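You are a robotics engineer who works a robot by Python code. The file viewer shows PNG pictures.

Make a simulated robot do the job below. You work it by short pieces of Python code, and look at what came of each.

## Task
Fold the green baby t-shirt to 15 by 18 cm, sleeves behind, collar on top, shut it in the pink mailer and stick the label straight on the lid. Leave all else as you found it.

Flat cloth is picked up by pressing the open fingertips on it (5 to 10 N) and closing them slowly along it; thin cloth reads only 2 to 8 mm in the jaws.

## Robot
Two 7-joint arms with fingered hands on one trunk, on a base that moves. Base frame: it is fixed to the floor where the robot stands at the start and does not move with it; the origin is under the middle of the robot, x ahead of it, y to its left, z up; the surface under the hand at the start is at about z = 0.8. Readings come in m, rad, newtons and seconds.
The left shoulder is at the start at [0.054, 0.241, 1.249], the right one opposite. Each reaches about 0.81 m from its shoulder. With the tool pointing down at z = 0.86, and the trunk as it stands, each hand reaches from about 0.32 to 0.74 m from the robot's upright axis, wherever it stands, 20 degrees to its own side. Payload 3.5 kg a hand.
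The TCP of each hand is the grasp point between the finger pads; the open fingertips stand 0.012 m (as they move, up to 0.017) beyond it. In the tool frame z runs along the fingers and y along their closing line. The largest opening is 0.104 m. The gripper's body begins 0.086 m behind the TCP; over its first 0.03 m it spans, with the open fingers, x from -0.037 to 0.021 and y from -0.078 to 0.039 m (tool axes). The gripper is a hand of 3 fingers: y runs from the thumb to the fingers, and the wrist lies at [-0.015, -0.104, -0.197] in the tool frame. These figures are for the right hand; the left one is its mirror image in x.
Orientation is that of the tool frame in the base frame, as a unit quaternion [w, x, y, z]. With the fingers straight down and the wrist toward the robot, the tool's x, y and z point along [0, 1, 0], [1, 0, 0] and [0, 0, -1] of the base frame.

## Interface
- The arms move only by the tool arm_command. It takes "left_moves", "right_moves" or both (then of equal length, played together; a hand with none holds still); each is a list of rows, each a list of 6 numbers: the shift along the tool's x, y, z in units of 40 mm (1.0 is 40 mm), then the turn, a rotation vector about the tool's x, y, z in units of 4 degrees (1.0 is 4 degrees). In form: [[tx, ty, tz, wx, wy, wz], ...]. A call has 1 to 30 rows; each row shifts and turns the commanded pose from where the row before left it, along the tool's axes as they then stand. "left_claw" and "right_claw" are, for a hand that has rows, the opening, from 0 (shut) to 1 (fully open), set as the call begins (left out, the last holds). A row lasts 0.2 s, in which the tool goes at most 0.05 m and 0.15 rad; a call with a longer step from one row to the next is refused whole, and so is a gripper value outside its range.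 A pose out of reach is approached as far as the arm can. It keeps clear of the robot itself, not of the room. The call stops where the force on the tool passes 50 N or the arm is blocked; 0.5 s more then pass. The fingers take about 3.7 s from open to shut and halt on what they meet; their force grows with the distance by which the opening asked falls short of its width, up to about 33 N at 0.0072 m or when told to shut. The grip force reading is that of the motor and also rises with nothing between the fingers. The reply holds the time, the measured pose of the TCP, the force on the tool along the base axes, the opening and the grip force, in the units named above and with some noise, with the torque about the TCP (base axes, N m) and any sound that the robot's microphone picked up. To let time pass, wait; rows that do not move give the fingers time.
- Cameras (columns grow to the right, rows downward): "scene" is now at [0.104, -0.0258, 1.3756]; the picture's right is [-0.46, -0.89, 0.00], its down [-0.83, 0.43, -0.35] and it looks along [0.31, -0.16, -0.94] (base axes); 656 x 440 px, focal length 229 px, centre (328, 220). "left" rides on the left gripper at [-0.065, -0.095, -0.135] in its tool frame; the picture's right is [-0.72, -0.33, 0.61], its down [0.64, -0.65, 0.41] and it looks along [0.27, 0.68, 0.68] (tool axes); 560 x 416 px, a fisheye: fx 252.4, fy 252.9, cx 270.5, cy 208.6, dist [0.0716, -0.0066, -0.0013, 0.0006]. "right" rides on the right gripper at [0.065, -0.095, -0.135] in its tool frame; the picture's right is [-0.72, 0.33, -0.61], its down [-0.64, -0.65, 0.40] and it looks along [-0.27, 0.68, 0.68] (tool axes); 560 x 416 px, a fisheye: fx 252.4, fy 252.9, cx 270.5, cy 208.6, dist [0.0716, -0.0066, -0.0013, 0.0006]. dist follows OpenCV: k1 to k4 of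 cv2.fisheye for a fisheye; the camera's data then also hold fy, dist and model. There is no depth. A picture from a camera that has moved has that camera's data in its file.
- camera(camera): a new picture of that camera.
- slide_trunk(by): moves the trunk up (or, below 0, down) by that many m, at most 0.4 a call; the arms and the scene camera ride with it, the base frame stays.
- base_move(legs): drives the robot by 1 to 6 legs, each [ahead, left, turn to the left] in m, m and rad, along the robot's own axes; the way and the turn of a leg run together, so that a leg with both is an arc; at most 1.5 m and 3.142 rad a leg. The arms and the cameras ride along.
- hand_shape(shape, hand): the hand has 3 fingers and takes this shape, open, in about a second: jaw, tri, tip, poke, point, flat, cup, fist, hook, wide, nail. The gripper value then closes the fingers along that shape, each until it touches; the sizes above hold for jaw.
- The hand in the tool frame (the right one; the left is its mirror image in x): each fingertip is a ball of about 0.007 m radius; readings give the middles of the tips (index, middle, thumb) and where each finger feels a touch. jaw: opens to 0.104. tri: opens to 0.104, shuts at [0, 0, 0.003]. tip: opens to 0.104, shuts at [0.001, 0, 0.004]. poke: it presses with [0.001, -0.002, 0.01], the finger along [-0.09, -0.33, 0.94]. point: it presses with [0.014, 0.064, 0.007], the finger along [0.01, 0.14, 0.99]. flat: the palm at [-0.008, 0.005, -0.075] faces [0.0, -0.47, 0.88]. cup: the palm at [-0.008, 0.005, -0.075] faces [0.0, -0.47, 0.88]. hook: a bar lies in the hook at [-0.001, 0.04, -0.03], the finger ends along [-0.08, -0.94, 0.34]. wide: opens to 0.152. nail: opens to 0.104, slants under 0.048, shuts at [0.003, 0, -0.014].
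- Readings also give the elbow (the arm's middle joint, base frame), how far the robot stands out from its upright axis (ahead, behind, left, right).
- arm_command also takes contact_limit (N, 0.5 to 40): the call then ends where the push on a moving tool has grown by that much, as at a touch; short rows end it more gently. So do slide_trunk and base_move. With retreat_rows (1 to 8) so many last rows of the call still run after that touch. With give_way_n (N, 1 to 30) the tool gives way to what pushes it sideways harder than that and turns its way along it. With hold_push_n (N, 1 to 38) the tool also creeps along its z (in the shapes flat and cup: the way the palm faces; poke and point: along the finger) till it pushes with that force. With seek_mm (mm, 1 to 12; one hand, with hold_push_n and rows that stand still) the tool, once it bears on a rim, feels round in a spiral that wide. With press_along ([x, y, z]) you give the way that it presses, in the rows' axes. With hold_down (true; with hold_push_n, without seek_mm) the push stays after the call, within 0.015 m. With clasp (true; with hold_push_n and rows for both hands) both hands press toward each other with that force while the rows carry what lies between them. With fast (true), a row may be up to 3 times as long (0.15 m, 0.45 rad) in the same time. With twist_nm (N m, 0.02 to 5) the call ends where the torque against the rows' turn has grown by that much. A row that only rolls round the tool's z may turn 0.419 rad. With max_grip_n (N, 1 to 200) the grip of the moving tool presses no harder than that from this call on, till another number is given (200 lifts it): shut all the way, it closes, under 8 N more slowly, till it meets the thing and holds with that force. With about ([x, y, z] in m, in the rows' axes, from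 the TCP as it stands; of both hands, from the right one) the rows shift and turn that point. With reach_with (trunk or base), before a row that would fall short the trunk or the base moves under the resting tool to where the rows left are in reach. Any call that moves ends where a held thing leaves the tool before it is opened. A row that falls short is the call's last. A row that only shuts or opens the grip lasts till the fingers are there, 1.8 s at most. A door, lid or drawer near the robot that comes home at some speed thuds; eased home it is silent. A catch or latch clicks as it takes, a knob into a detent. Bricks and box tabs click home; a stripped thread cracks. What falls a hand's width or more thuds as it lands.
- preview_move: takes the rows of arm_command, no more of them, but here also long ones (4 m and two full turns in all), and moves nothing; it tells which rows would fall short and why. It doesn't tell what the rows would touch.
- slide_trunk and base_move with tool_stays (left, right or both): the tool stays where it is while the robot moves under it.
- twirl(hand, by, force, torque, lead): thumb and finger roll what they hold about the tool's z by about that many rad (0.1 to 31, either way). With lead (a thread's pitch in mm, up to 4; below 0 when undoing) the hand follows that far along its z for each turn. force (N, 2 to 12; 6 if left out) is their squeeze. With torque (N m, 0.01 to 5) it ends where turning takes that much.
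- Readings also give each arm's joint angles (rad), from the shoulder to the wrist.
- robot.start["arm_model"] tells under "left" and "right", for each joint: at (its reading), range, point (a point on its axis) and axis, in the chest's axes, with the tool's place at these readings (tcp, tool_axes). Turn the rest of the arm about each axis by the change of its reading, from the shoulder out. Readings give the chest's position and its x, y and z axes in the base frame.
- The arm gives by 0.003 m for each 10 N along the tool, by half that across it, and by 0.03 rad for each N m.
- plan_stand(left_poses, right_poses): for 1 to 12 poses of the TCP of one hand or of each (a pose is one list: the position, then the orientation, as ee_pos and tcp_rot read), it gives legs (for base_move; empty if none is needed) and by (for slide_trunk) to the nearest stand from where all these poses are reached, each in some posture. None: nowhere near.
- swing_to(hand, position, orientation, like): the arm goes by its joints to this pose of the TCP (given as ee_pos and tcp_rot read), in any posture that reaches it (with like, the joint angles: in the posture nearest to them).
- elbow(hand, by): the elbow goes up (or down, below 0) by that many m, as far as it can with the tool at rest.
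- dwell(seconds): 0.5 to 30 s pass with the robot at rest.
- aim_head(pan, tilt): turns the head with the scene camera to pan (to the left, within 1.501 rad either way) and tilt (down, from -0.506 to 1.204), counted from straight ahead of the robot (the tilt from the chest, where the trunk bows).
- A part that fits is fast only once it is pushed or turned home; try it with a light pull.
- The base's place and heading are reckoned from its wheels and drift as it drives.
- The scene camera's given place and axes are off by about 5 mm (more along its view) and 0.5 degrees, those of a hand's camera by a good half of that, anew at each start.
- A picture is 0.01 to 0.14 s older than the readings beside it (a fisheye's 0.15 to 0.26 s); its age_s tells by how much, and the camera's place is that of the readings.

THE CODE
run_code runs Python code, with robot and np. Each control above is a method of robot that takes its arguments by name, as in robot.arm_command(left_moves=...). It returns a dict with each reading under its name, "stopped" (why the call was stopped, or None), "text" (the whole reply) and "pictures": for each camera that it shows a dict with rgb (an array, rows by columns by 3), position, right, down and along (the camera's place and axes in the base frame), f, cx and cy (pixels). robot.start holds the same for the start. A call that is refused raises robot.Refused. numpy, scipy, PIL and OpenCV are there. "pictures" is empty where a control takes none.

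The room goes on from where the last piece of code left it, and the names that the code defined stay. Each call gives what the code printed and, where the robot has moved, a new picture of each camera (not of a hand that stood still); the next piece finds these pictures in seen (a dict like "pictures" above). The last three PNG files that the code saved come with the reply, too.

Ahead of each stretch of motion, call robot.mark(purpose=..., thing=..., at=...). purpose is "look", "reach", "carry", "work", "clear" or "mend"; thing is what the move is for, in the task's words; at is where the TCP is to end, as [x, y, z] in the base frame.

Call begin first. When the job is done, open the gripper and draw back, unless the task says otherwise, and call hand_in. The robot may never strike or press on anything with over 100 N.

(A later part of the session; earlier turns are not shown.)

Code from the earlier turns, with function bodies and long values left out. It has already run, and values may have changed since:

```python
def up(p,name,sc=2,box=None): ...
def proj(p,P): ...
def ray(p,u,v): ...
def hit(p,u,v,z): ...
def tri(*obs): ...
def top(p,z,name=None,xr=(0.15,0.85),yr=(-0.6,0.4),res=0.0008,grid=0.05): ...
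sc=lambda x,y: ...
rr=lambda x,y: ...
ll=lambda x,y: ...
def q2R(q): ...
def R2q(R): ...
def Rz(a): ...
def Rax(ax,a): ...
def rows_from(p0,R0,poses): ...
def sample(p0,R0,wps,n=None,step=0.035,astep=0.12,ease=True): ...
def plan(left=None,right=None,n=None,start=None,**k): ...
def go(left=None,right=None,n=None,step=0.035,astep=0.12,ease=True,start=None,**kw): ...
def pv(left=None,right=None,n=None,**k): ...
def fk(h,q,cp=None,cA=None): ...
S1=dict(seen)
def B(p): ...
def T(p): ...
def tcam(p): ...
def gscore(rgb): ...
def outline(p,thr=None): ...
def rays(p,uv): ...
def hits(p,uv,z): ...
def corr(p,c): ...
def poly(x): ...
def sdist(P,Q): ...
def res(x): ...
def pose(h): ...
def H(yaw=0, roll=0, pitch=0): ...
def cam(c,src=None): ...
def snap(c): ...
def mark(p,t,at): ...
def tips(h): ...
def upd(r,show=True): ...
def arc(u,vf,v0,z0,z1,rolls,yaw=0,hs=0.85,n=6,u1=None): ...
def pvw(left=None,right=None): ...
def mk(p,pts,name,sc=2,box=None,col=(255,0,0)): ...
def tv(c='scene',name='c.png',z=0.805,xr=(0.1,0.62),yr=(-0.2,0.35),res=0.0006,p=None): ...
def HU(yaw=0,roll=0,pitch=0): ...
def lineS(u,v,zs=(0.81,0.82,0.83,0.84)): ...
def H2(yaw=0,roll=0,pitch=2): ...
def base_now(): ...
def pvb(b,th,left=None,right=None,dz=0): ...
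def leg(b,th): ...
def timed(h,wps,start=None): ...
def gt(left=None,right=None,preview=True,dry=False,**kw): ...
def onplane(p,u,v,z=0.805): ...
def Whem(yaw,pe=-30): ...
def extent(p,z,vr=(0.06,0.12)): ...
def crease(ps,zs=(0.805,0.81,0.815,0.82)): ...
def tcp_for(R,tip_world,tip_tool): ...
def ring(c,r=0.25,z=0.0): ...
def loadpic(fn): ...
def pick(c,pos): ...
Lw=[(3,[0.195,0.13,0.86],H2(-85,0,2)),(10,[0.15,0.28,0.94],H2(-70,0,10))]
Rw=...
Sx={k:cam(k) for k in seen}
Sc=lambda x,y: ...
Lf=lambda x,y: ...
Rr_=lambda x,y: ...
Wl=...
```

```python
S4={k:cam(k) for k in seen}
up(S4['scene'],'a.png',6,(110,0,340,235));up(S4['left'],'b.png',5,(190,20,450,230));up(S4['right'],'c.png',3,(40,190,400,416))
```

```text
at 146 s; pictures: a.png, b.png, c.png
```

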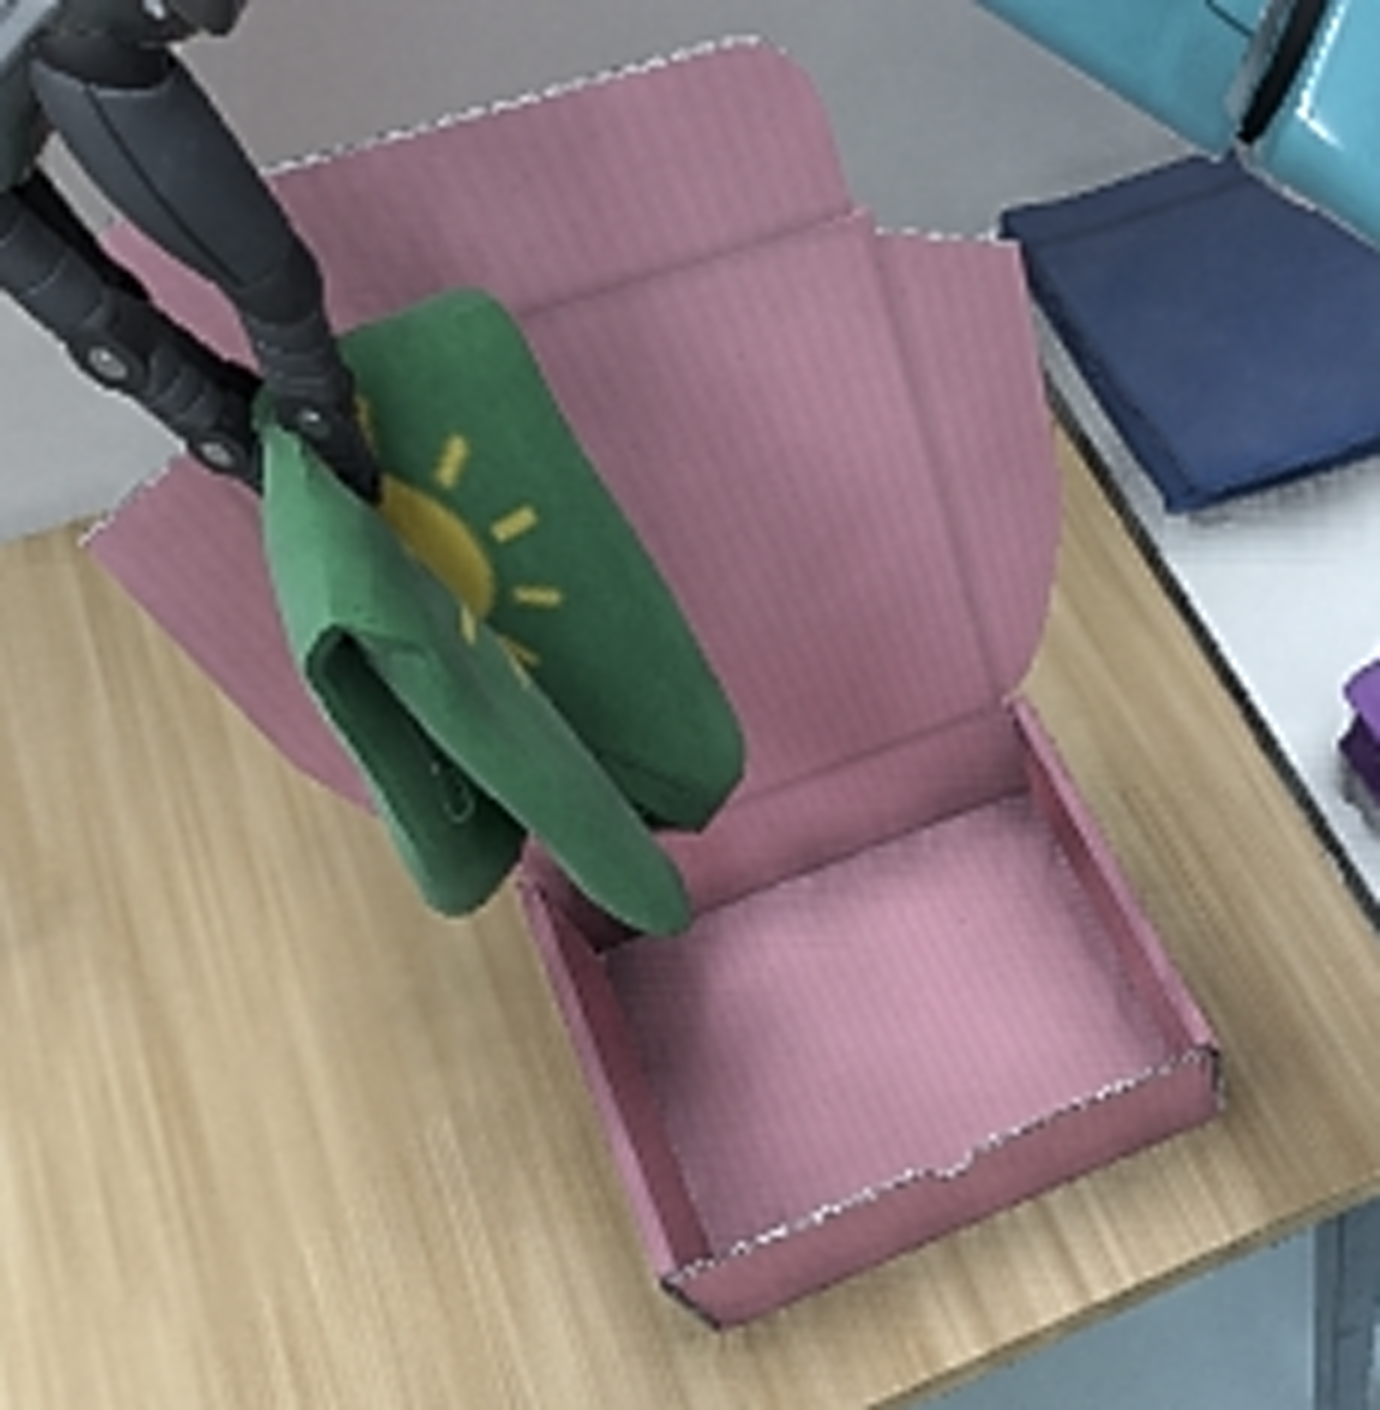

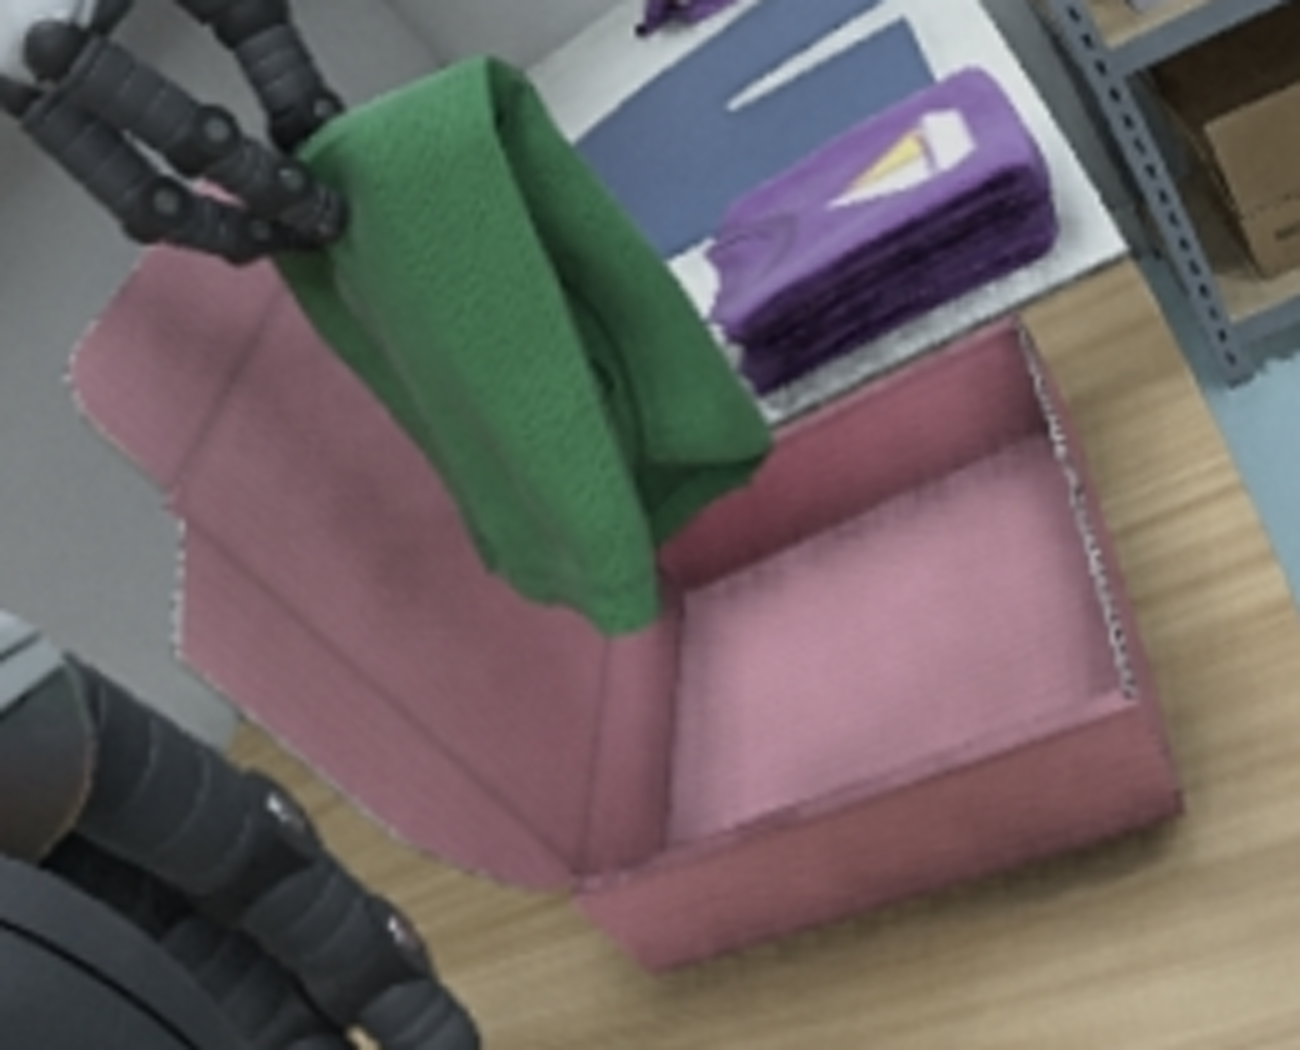

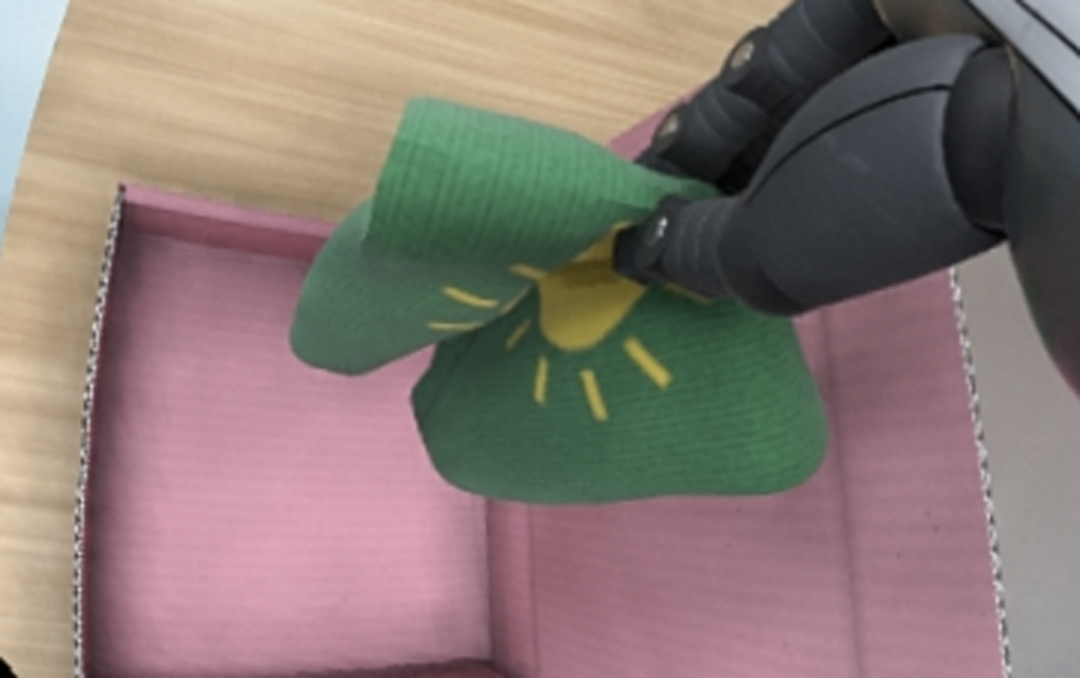

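```python
Sc=lambda x,y:(S4['scene'],110+(x+.5)/6-.5,(y+.5)/6-.5);Lf=lambda x,y:(S4['left'],190+(x+.5)/5-.5,20+(y+.5)/5-.5);Rr_=lambda x,y:(S4['right'],40+(x+.5)/3-.5,190+(y+.5)/3-.5)
print('FL top outer',tri(Sc(659,1281),Lf(1137,702),Rr_(119,184)))
print('FL bottom',tri(Sc(719,1331),Lf(1183,812)))
print('FR top outer',tri(Sc(1220,1048),Lf(1016,314)))
print('BL top outer',tri(Sc(516,880),Lf(576,890)))
print('BL bottom',hit(*Lf(652,973),0.8),'FR bottom',hit(*Sc(1223,1107),0.8))
print('BR floor inner',tri(Sc(1030,793),Lf(683,590),Rr_(493,659)))
print('wingL tip',tri(Sc(82,545),Lf(176,657)))
print('flapL top',tri(Sc(103,243),Lf(72,372)))
def hitu(p,x,y,u):
    d=ray(p,x,y);o=p['position'];return (o+d*(u-o[0])/d[0]).round(4)
for u in(0.415,):
    for nm,xy in dict(wingLtip=(82,545),flapTopL=(275,170),flapTopR=(740,38),flapBaseR=(852,212),lidCornerR=(868,210),wingRroot=(878,232),wingRtip=(1017,243),wingRa=(1062,470),wingRb=(1040,650),wingRlow=(1012,697),creaseRlow=(1000,700),hinge=(860,760),flapcrease=(600,295)).items(): print(nm,hitu(*Sc(*xy),u))
    for nm,xy in dict(wingLtip=(176,657),wingLroot=(183,520),lidCornerL=(166,508),flapBaseL=(175,492),hingeL=(580,875),flapTopL=(85,335)).items(): print('L',nm,hitu(*Lf(*xy),u))
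    for nm,xy in dict(hinge=(533,600),crease=(850,600),top=(993,600)).items(): print('R',nm,hitu(*Rr_(*xy),u))
```

```text
FL top outer (array([ 0.1959, -0.2156,  0.8629]), [0.3, 0.8, 0.4])
FL bottom (array([ 0.1959, -0.2159,  0.8048]), [0.1, 0.1])
FR top outer (array([ 0.1951, -0.4646,  0.8607]), [0.2, 0.3])
BL top outer (array([ 0.4105, -0.2176,  0.8659]), [0.5, 0.6])
BL bottom [ 0.4174 -0.2204  0.8   ] FR bottom [ 0.2001 -0.4646  0.8   ]
BR floor inner (array([ 0.4088, -0.4511,  0.8087]), [1.2, 0.7, 2.4])
wingL tip (array([ 0.4128, -0.1792,  1.0518]), [0.2, 0.2])
flapL top (array([ 0.4107, -0.2432,  1.1237]), [0.1, 0.1])
wingLtip [ 0.415  -0.1785  1.0501]
flapTopL [ 0.415  -0.2931  1.1268]
flapTopR [ 0.415  -0.4293  1.1266]
flapBaseR [ 0.415  -0.4474  1.0751]
lidCornerR [ 0.415  -0.4528  1.0743]
wingRroot [ 0.415  -0.4542  1.0672]
wingRtip [ 0.415  -0.5016  1.0507]
wingRa [ 0.415  -0.503   0.9631]
wingRb [ 0.415  -0.4768  0.8813]
wingRlow [ 0.415  -0.4582  0.8611]
creaseRlow [ 0.415  -0.4522  0.862 ]
hinge [ 0.415  -0.3797  0.8579]
flapcrease [ 0.415  -0.3605  1.0738]
L wingLtip [ 0.415  -0.1812  1.0511]
L wingLroot [ 0.415  -0.2301  1.0677]
L lidCornerL [ 0.415  -0.229   1.0746]
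L flapBaseL [ 0.415  -0.2378  1.0744]
L hingeL [ 0.415  -0.2319  0.8577]
L flapTopL [ 0.415  -0.2672  1.1263]
R hinge [ 0.415  -0.4054  0.857 ]
R crease [ 0.415  -0.3776  1.0735]
R top [ 0.415  -0.3753  1.125 ]
at 146 s; pictures: none, as the robot has not moved
```

```python
mark("carry","green baby t-shirt, folded, into the pink mailer",[0.303,-0.285,0.84])
gt(right=[(6,[0.306,-0.42,1.085],H(84)),(10,[0.303,-0.50,1.05],H(90)),(14,[0.303,-0.503,0.99],H(90)),(18,[0.303,-0.445,0.977],H(90,0,-10)),(22,[0.303,-0.39,0.945],H(90,0,-22)),(25,[0.303,-0.362,0.91],H(90,0,-28))])
up(snap('scene'),'a.png',6,(170,60,360,235));up(snap('left'),'b.png',5,(260,30,460,230));up(snap('right'),'c.png',3,(40,130,400,416))
```

```text
t 151.9 stopped None
  left [0.2713 0.0069 1.0498] z [ 0.09 -0.15 -0.98] y [ 0.5  -0.85  0.18] F [-0.4 -0.4  0.2] w 0.0234 g 0.1 el [-0.049  0.168  1.139]
  right [ 0.3041 -0.3638  0.91  ] z [ 0.   -0.47 -0.89] y [ 0.    0.89 -0.47] F [ 0.5  0.8 -1.9] w 0.0 g 11.9 el [ 0.119 -0.56   1.124]
at 152 s; pictures: scene, right, a.png, b.png, c.png
```

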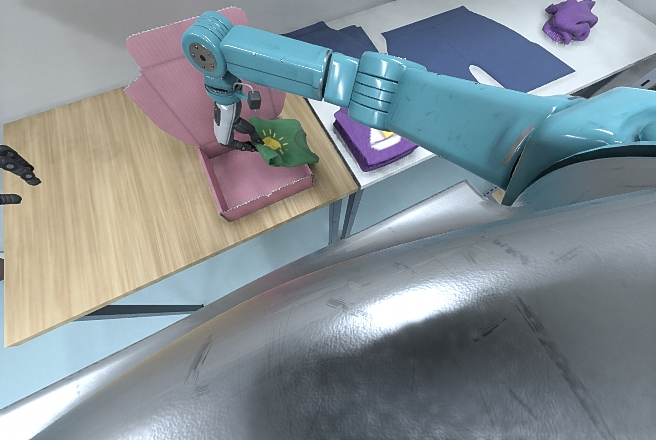

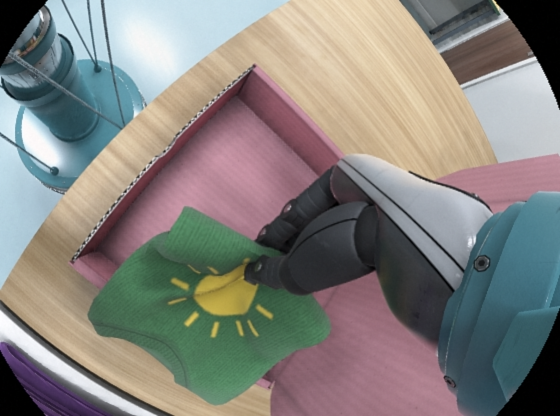

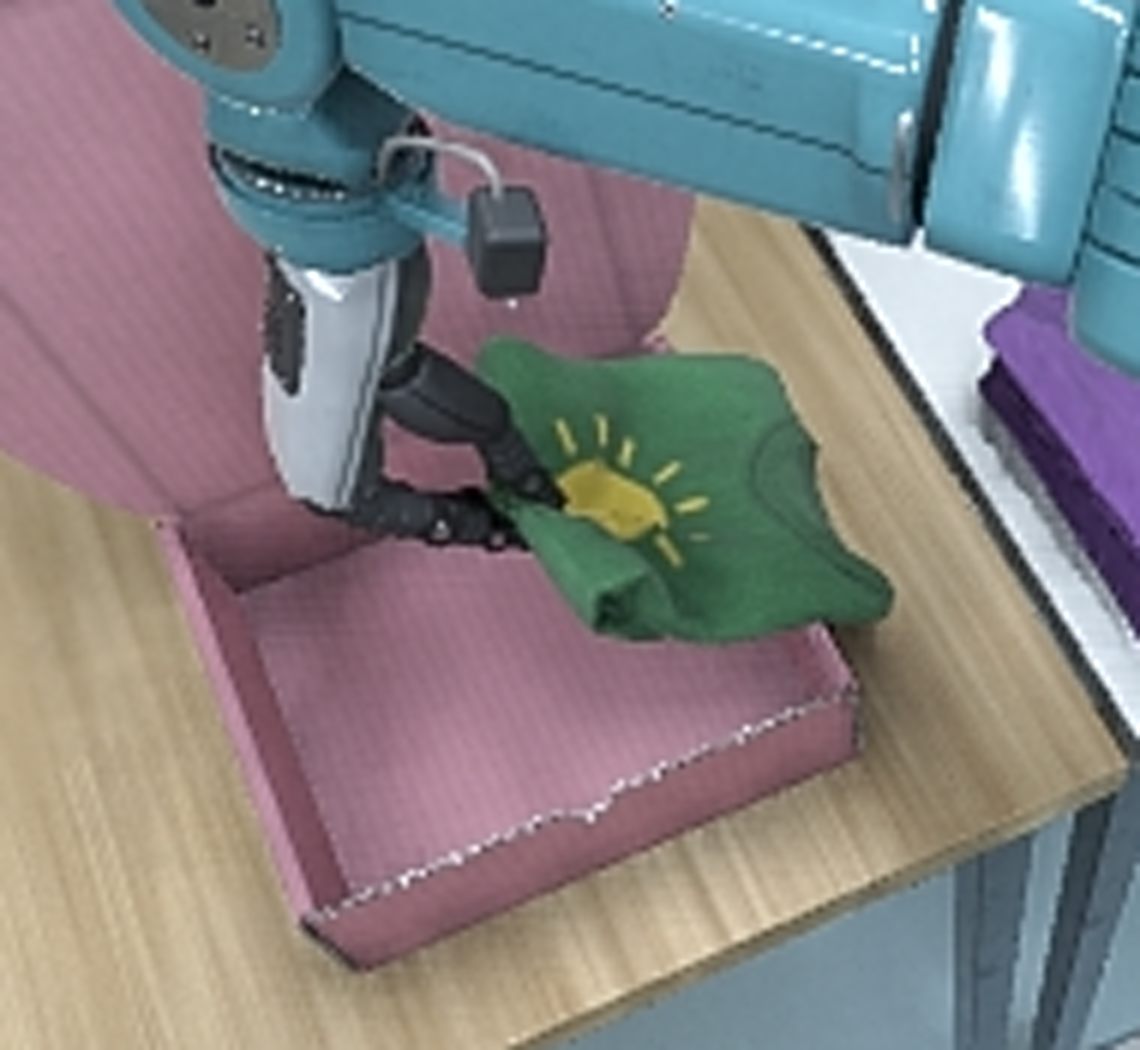

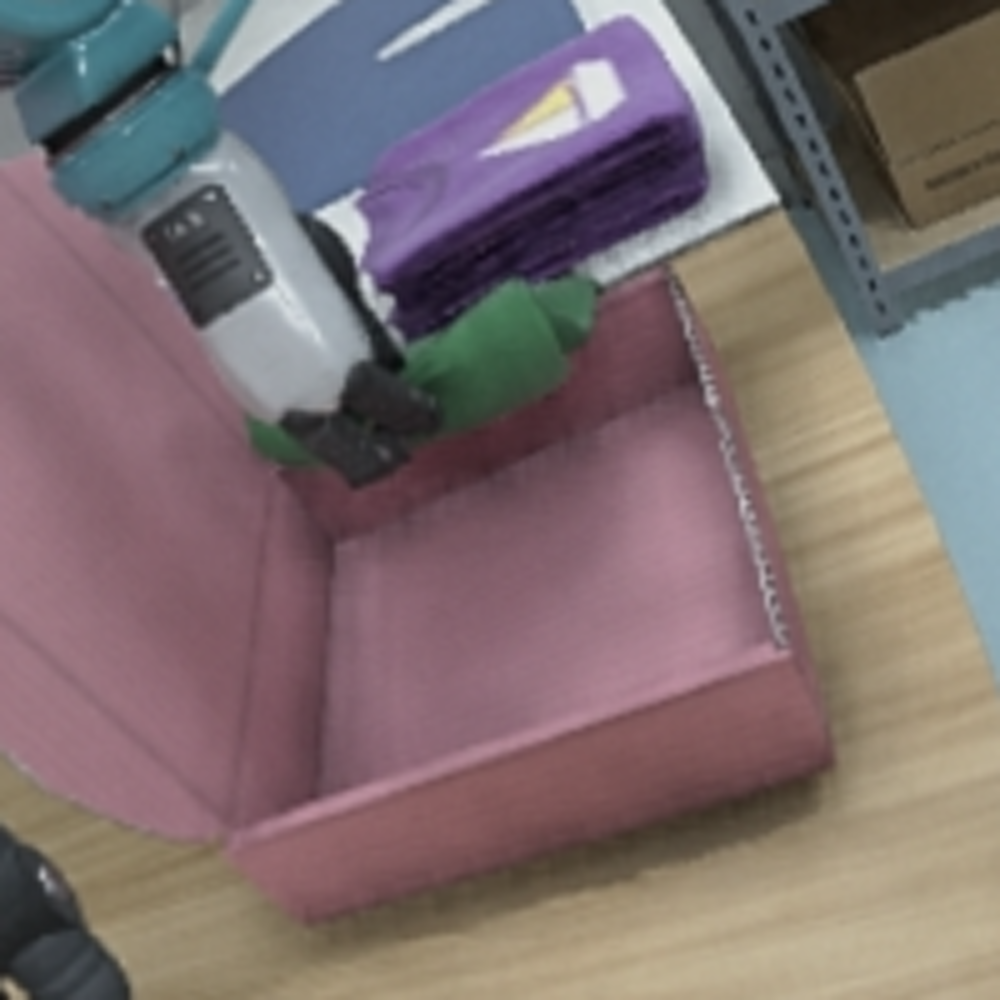

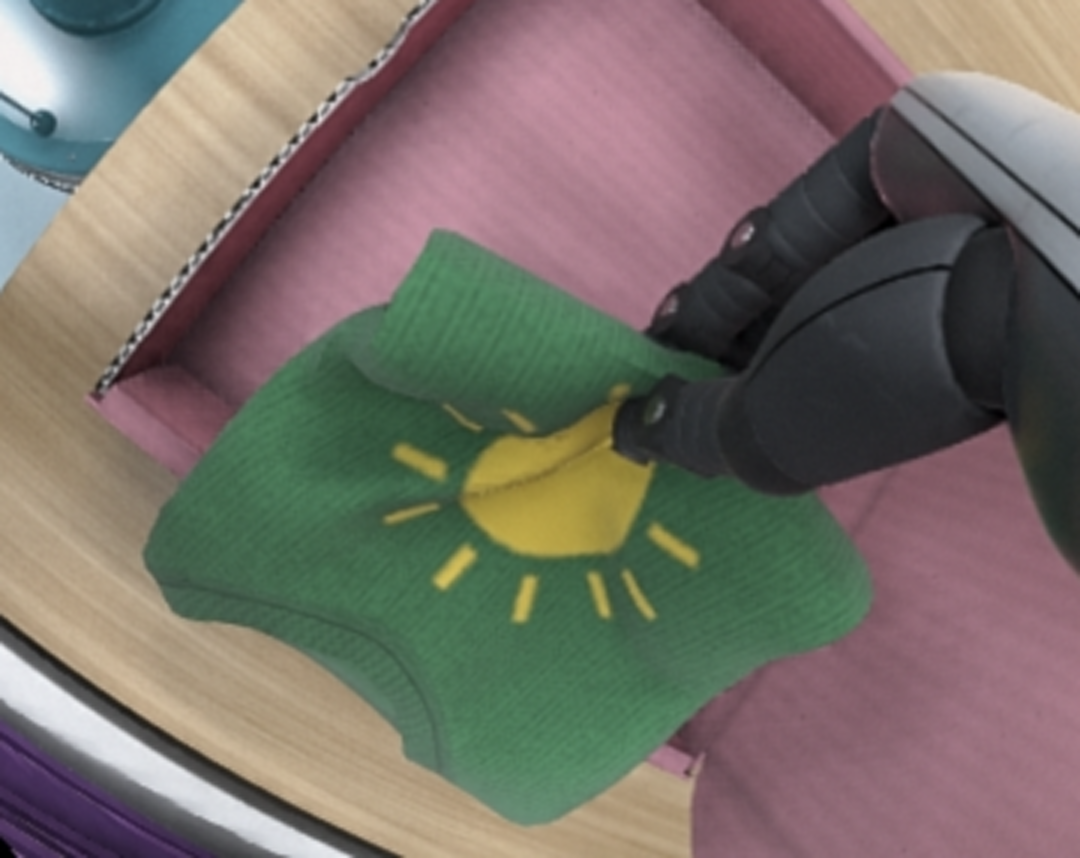

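```python
ps=snap('scene'); pl=snap('left'); pr=snap('right')
up(ps,'a.png',2); up(pl,'b.png',2); up(pr,'c.png',2)
print(pose('right'),tips('right'),pose('left'))
```

```text
(array([ 0.3041, -0.3638,  0.91  ]), array([[-1.    ,  0.0038,  0.0002],
       [ 0.0033,  0.8852, -0.4653],
       [-0.0019, -0.4653, -0.8852]])) [[ 0.298  -0.3628  0.905 ]
 [ 0.3153 -0.3629  0.9044]
 [ 0.3043 -0.3744  0.9105]] (array([0.2713, 0.0069, 1.0498]), array([[ 0.8635,  0.4961,  0.0906],
       [ 0.5043, -0.8501, -0.1515],
       [ 0.0018,  0.1765, -0.9843]]))
at 152 s; pictures: a.png, b.png, c.png
```

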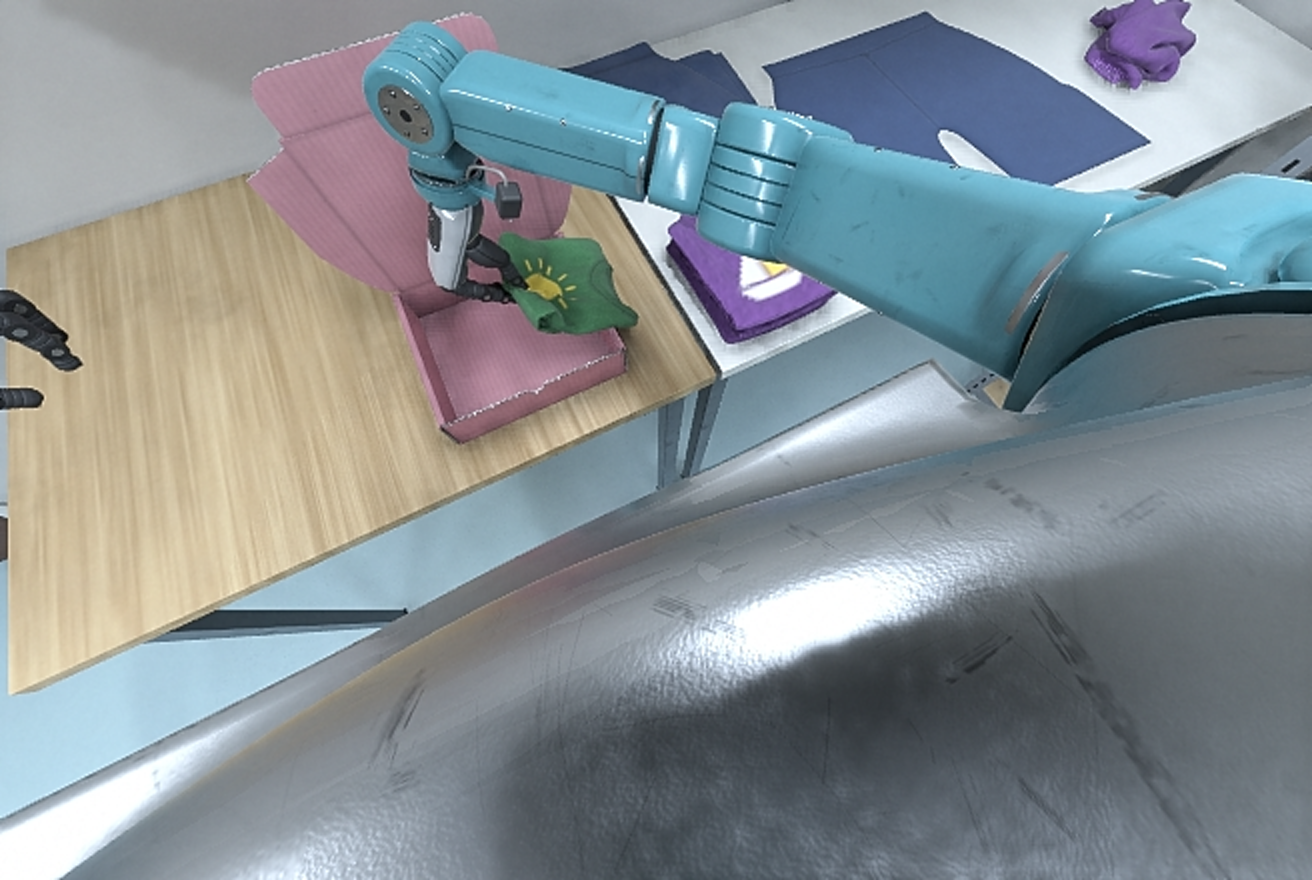

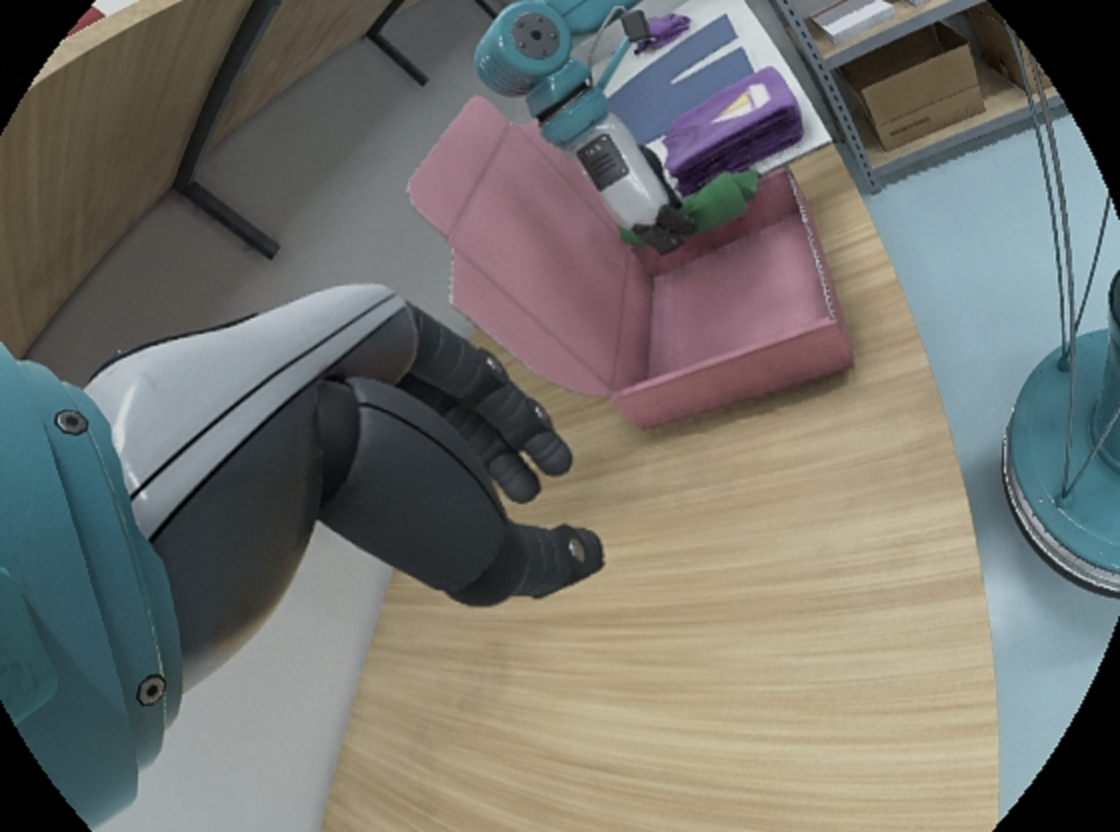

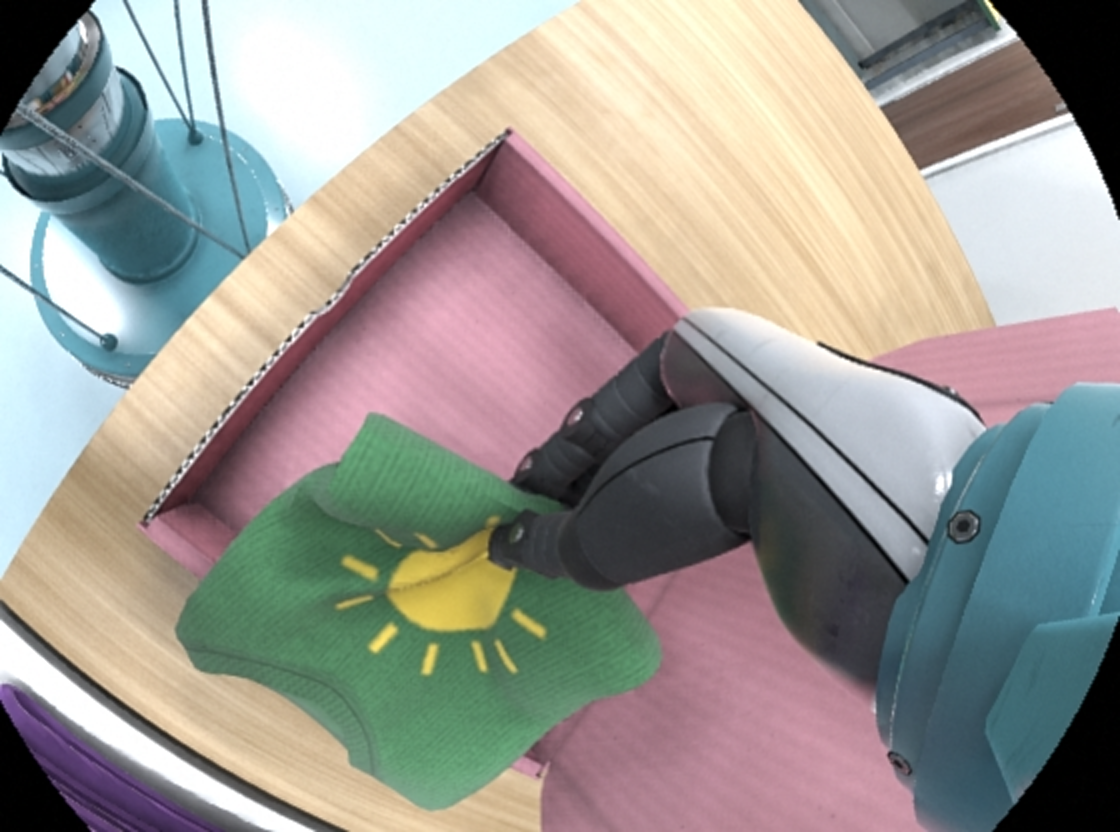

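```python
mark('carry','green baby t-shirt',(0.303,-0.285,0.848))
r=gt(right=[(5,(0.303,-0.325,0.888),H(90,0,-24)),(9,(0.303,-0.296,0.868),H(90,0,-17)),(12,(0.303,-0.285,0.848),H(90,0,-12))],contact_limit=8)
```

```text
t 156.9 stopped None
  left [0.2713 0.0068 1.0496] z [ 0.09 -0.15 -0.98] y [ 0.5  -0.85  0.18] F [-0.3 -0.1  0.2] w 0.0234 g 0.1 el [-0.049  0.168  1.138]
  right [ 0.3027 -0.2852  0.8481] z [ 0.   -0.22 -0.98] y [-0.    0.98 -0.22] F [ 0.4  0.1 -0.7] w 0.0 g 12.1 el [ 0.113 -0.527  1.12 ]
at 157 s; pictures: scene, right
```

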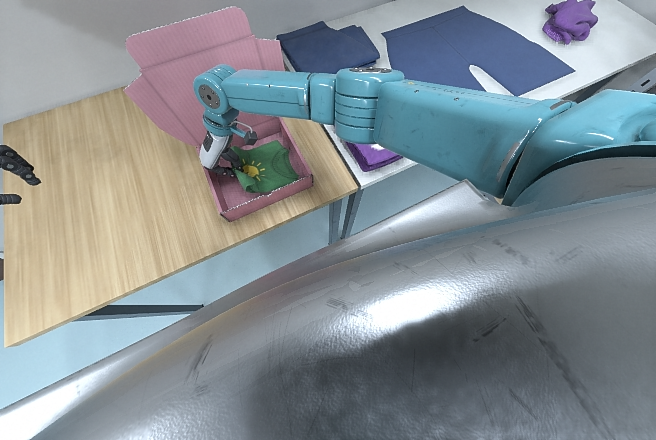

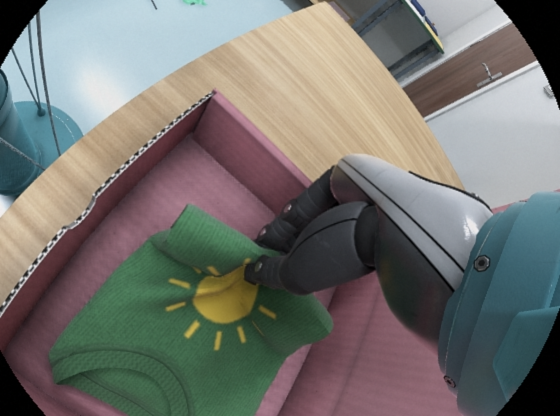

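```python
ps=snap('scene'); pl=snap('left'); pr=snap('right')
up(ps,'a.png',5,(170,90,350,240)); up(pl,'b.png',4,(260,40,460,240)); tv('right','c.png',0.82,(0.17,0.45),(-0.5,-0.18),0.0004,p=pr)
```

```text
at 157 s; pictures: a.png, b.png, c.png
```

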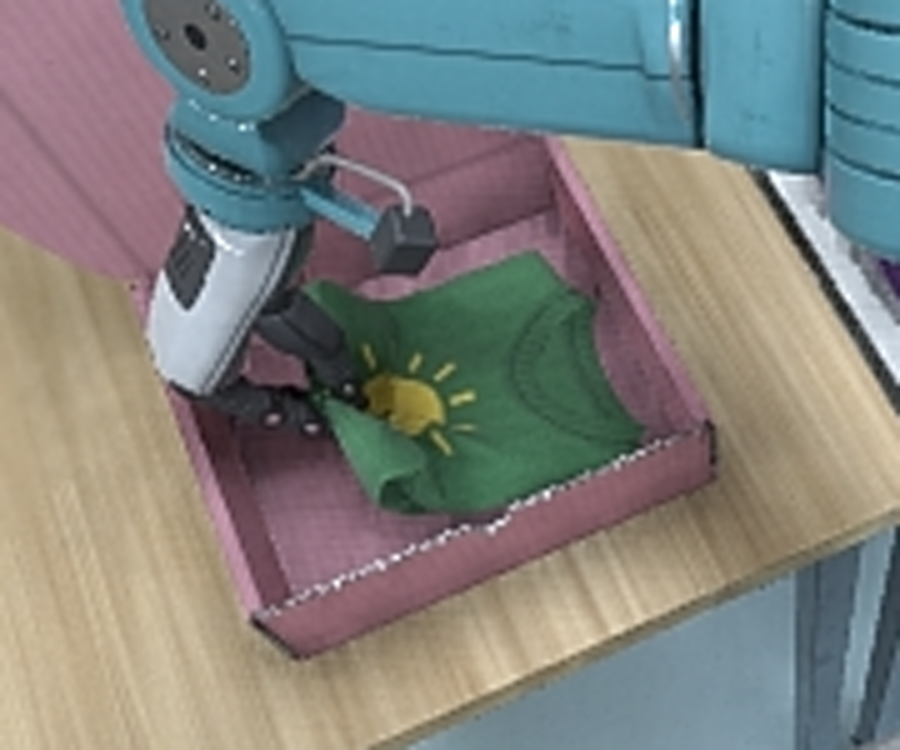

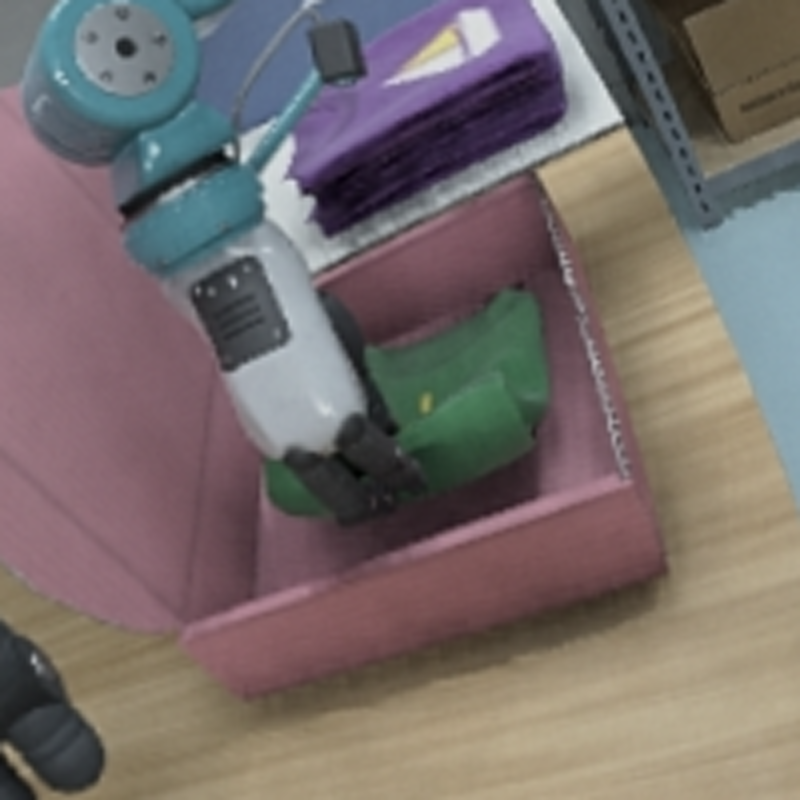

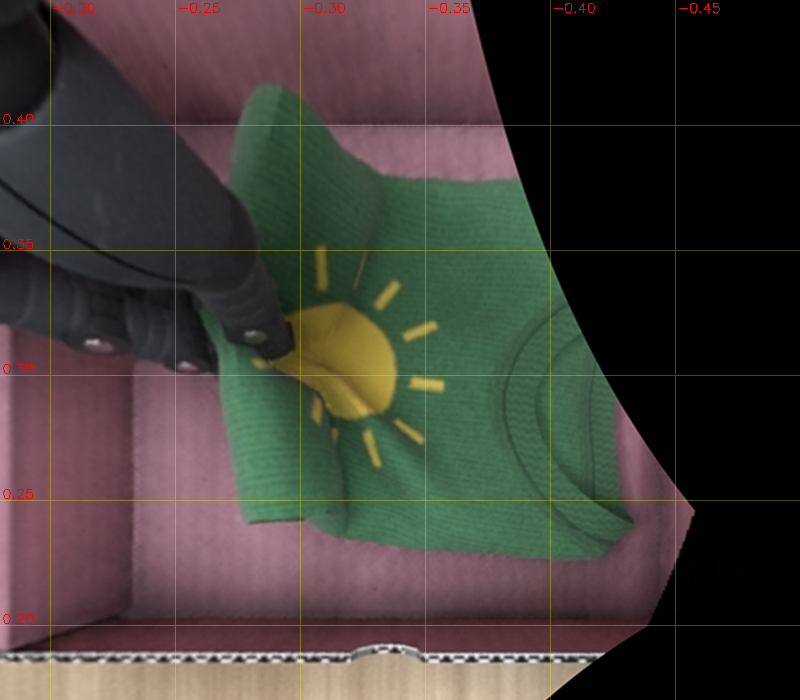

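```python
mark('carry','green baby t-shirt',(0.304,-0.280,0.836))
r=gt(right=[(4,(0.304,-0.280,0.836),H(90,0,-6))],contact_limit=6)
if not r['stopped']:
    mark('clear','green baby t-shirt',(0.304,-0.279,0.839))
    r=gt(right=[(5,(0.304,-0.279,0.839),H(90,0,2))],right_claw=0.27,contact_limit=6)
print(tips('right'))
```

```text
t 158.8 stopped None
  left [0.2712 0.0068 1.0497] z [ 0.09 -0.15 -0.98] y [ 0.5  -0.85  0.18] F [-0.2 -0.3  0. ] w 0.0234 g 0.0 el [-0.049  0.168  1.139]
  right [ 0.3035 -0.2786  0.8357] z [-0.   -0.1  -0.99] y [-0.    0.99 -0.1 ] F [ 0.2 -0.4 -0.1] w 0.0 g 11.9 el [ 0.109 -0.535  1.11 ]
t 160.2 stopped None
  left [0.2712 0.0068 1.0497] z [ 0.09 -0.15 -0.98] y [ 0.5  -0.85  0.18] F [-0.2 -0.3  0.4] w 0.0234 g 0.0 el [-0.049  0.168  1.139]
  right [ 0.3042 -0.2792  0.8395] z [ 0.    0.04 -1.  ] y [-0.    1.    0.04] F [ 0.   0.3 -0.1] w 0.0273 g 0.1 el [ 0.104 -0.559  1.096]
[[ 0.2978 -0.2574  0.8365]
 [ 0.3148 -0.2581  0.836 ]
 [ 0.3043 -0.3004  0.8356]]
at 160 s; pictures: scene, right
```

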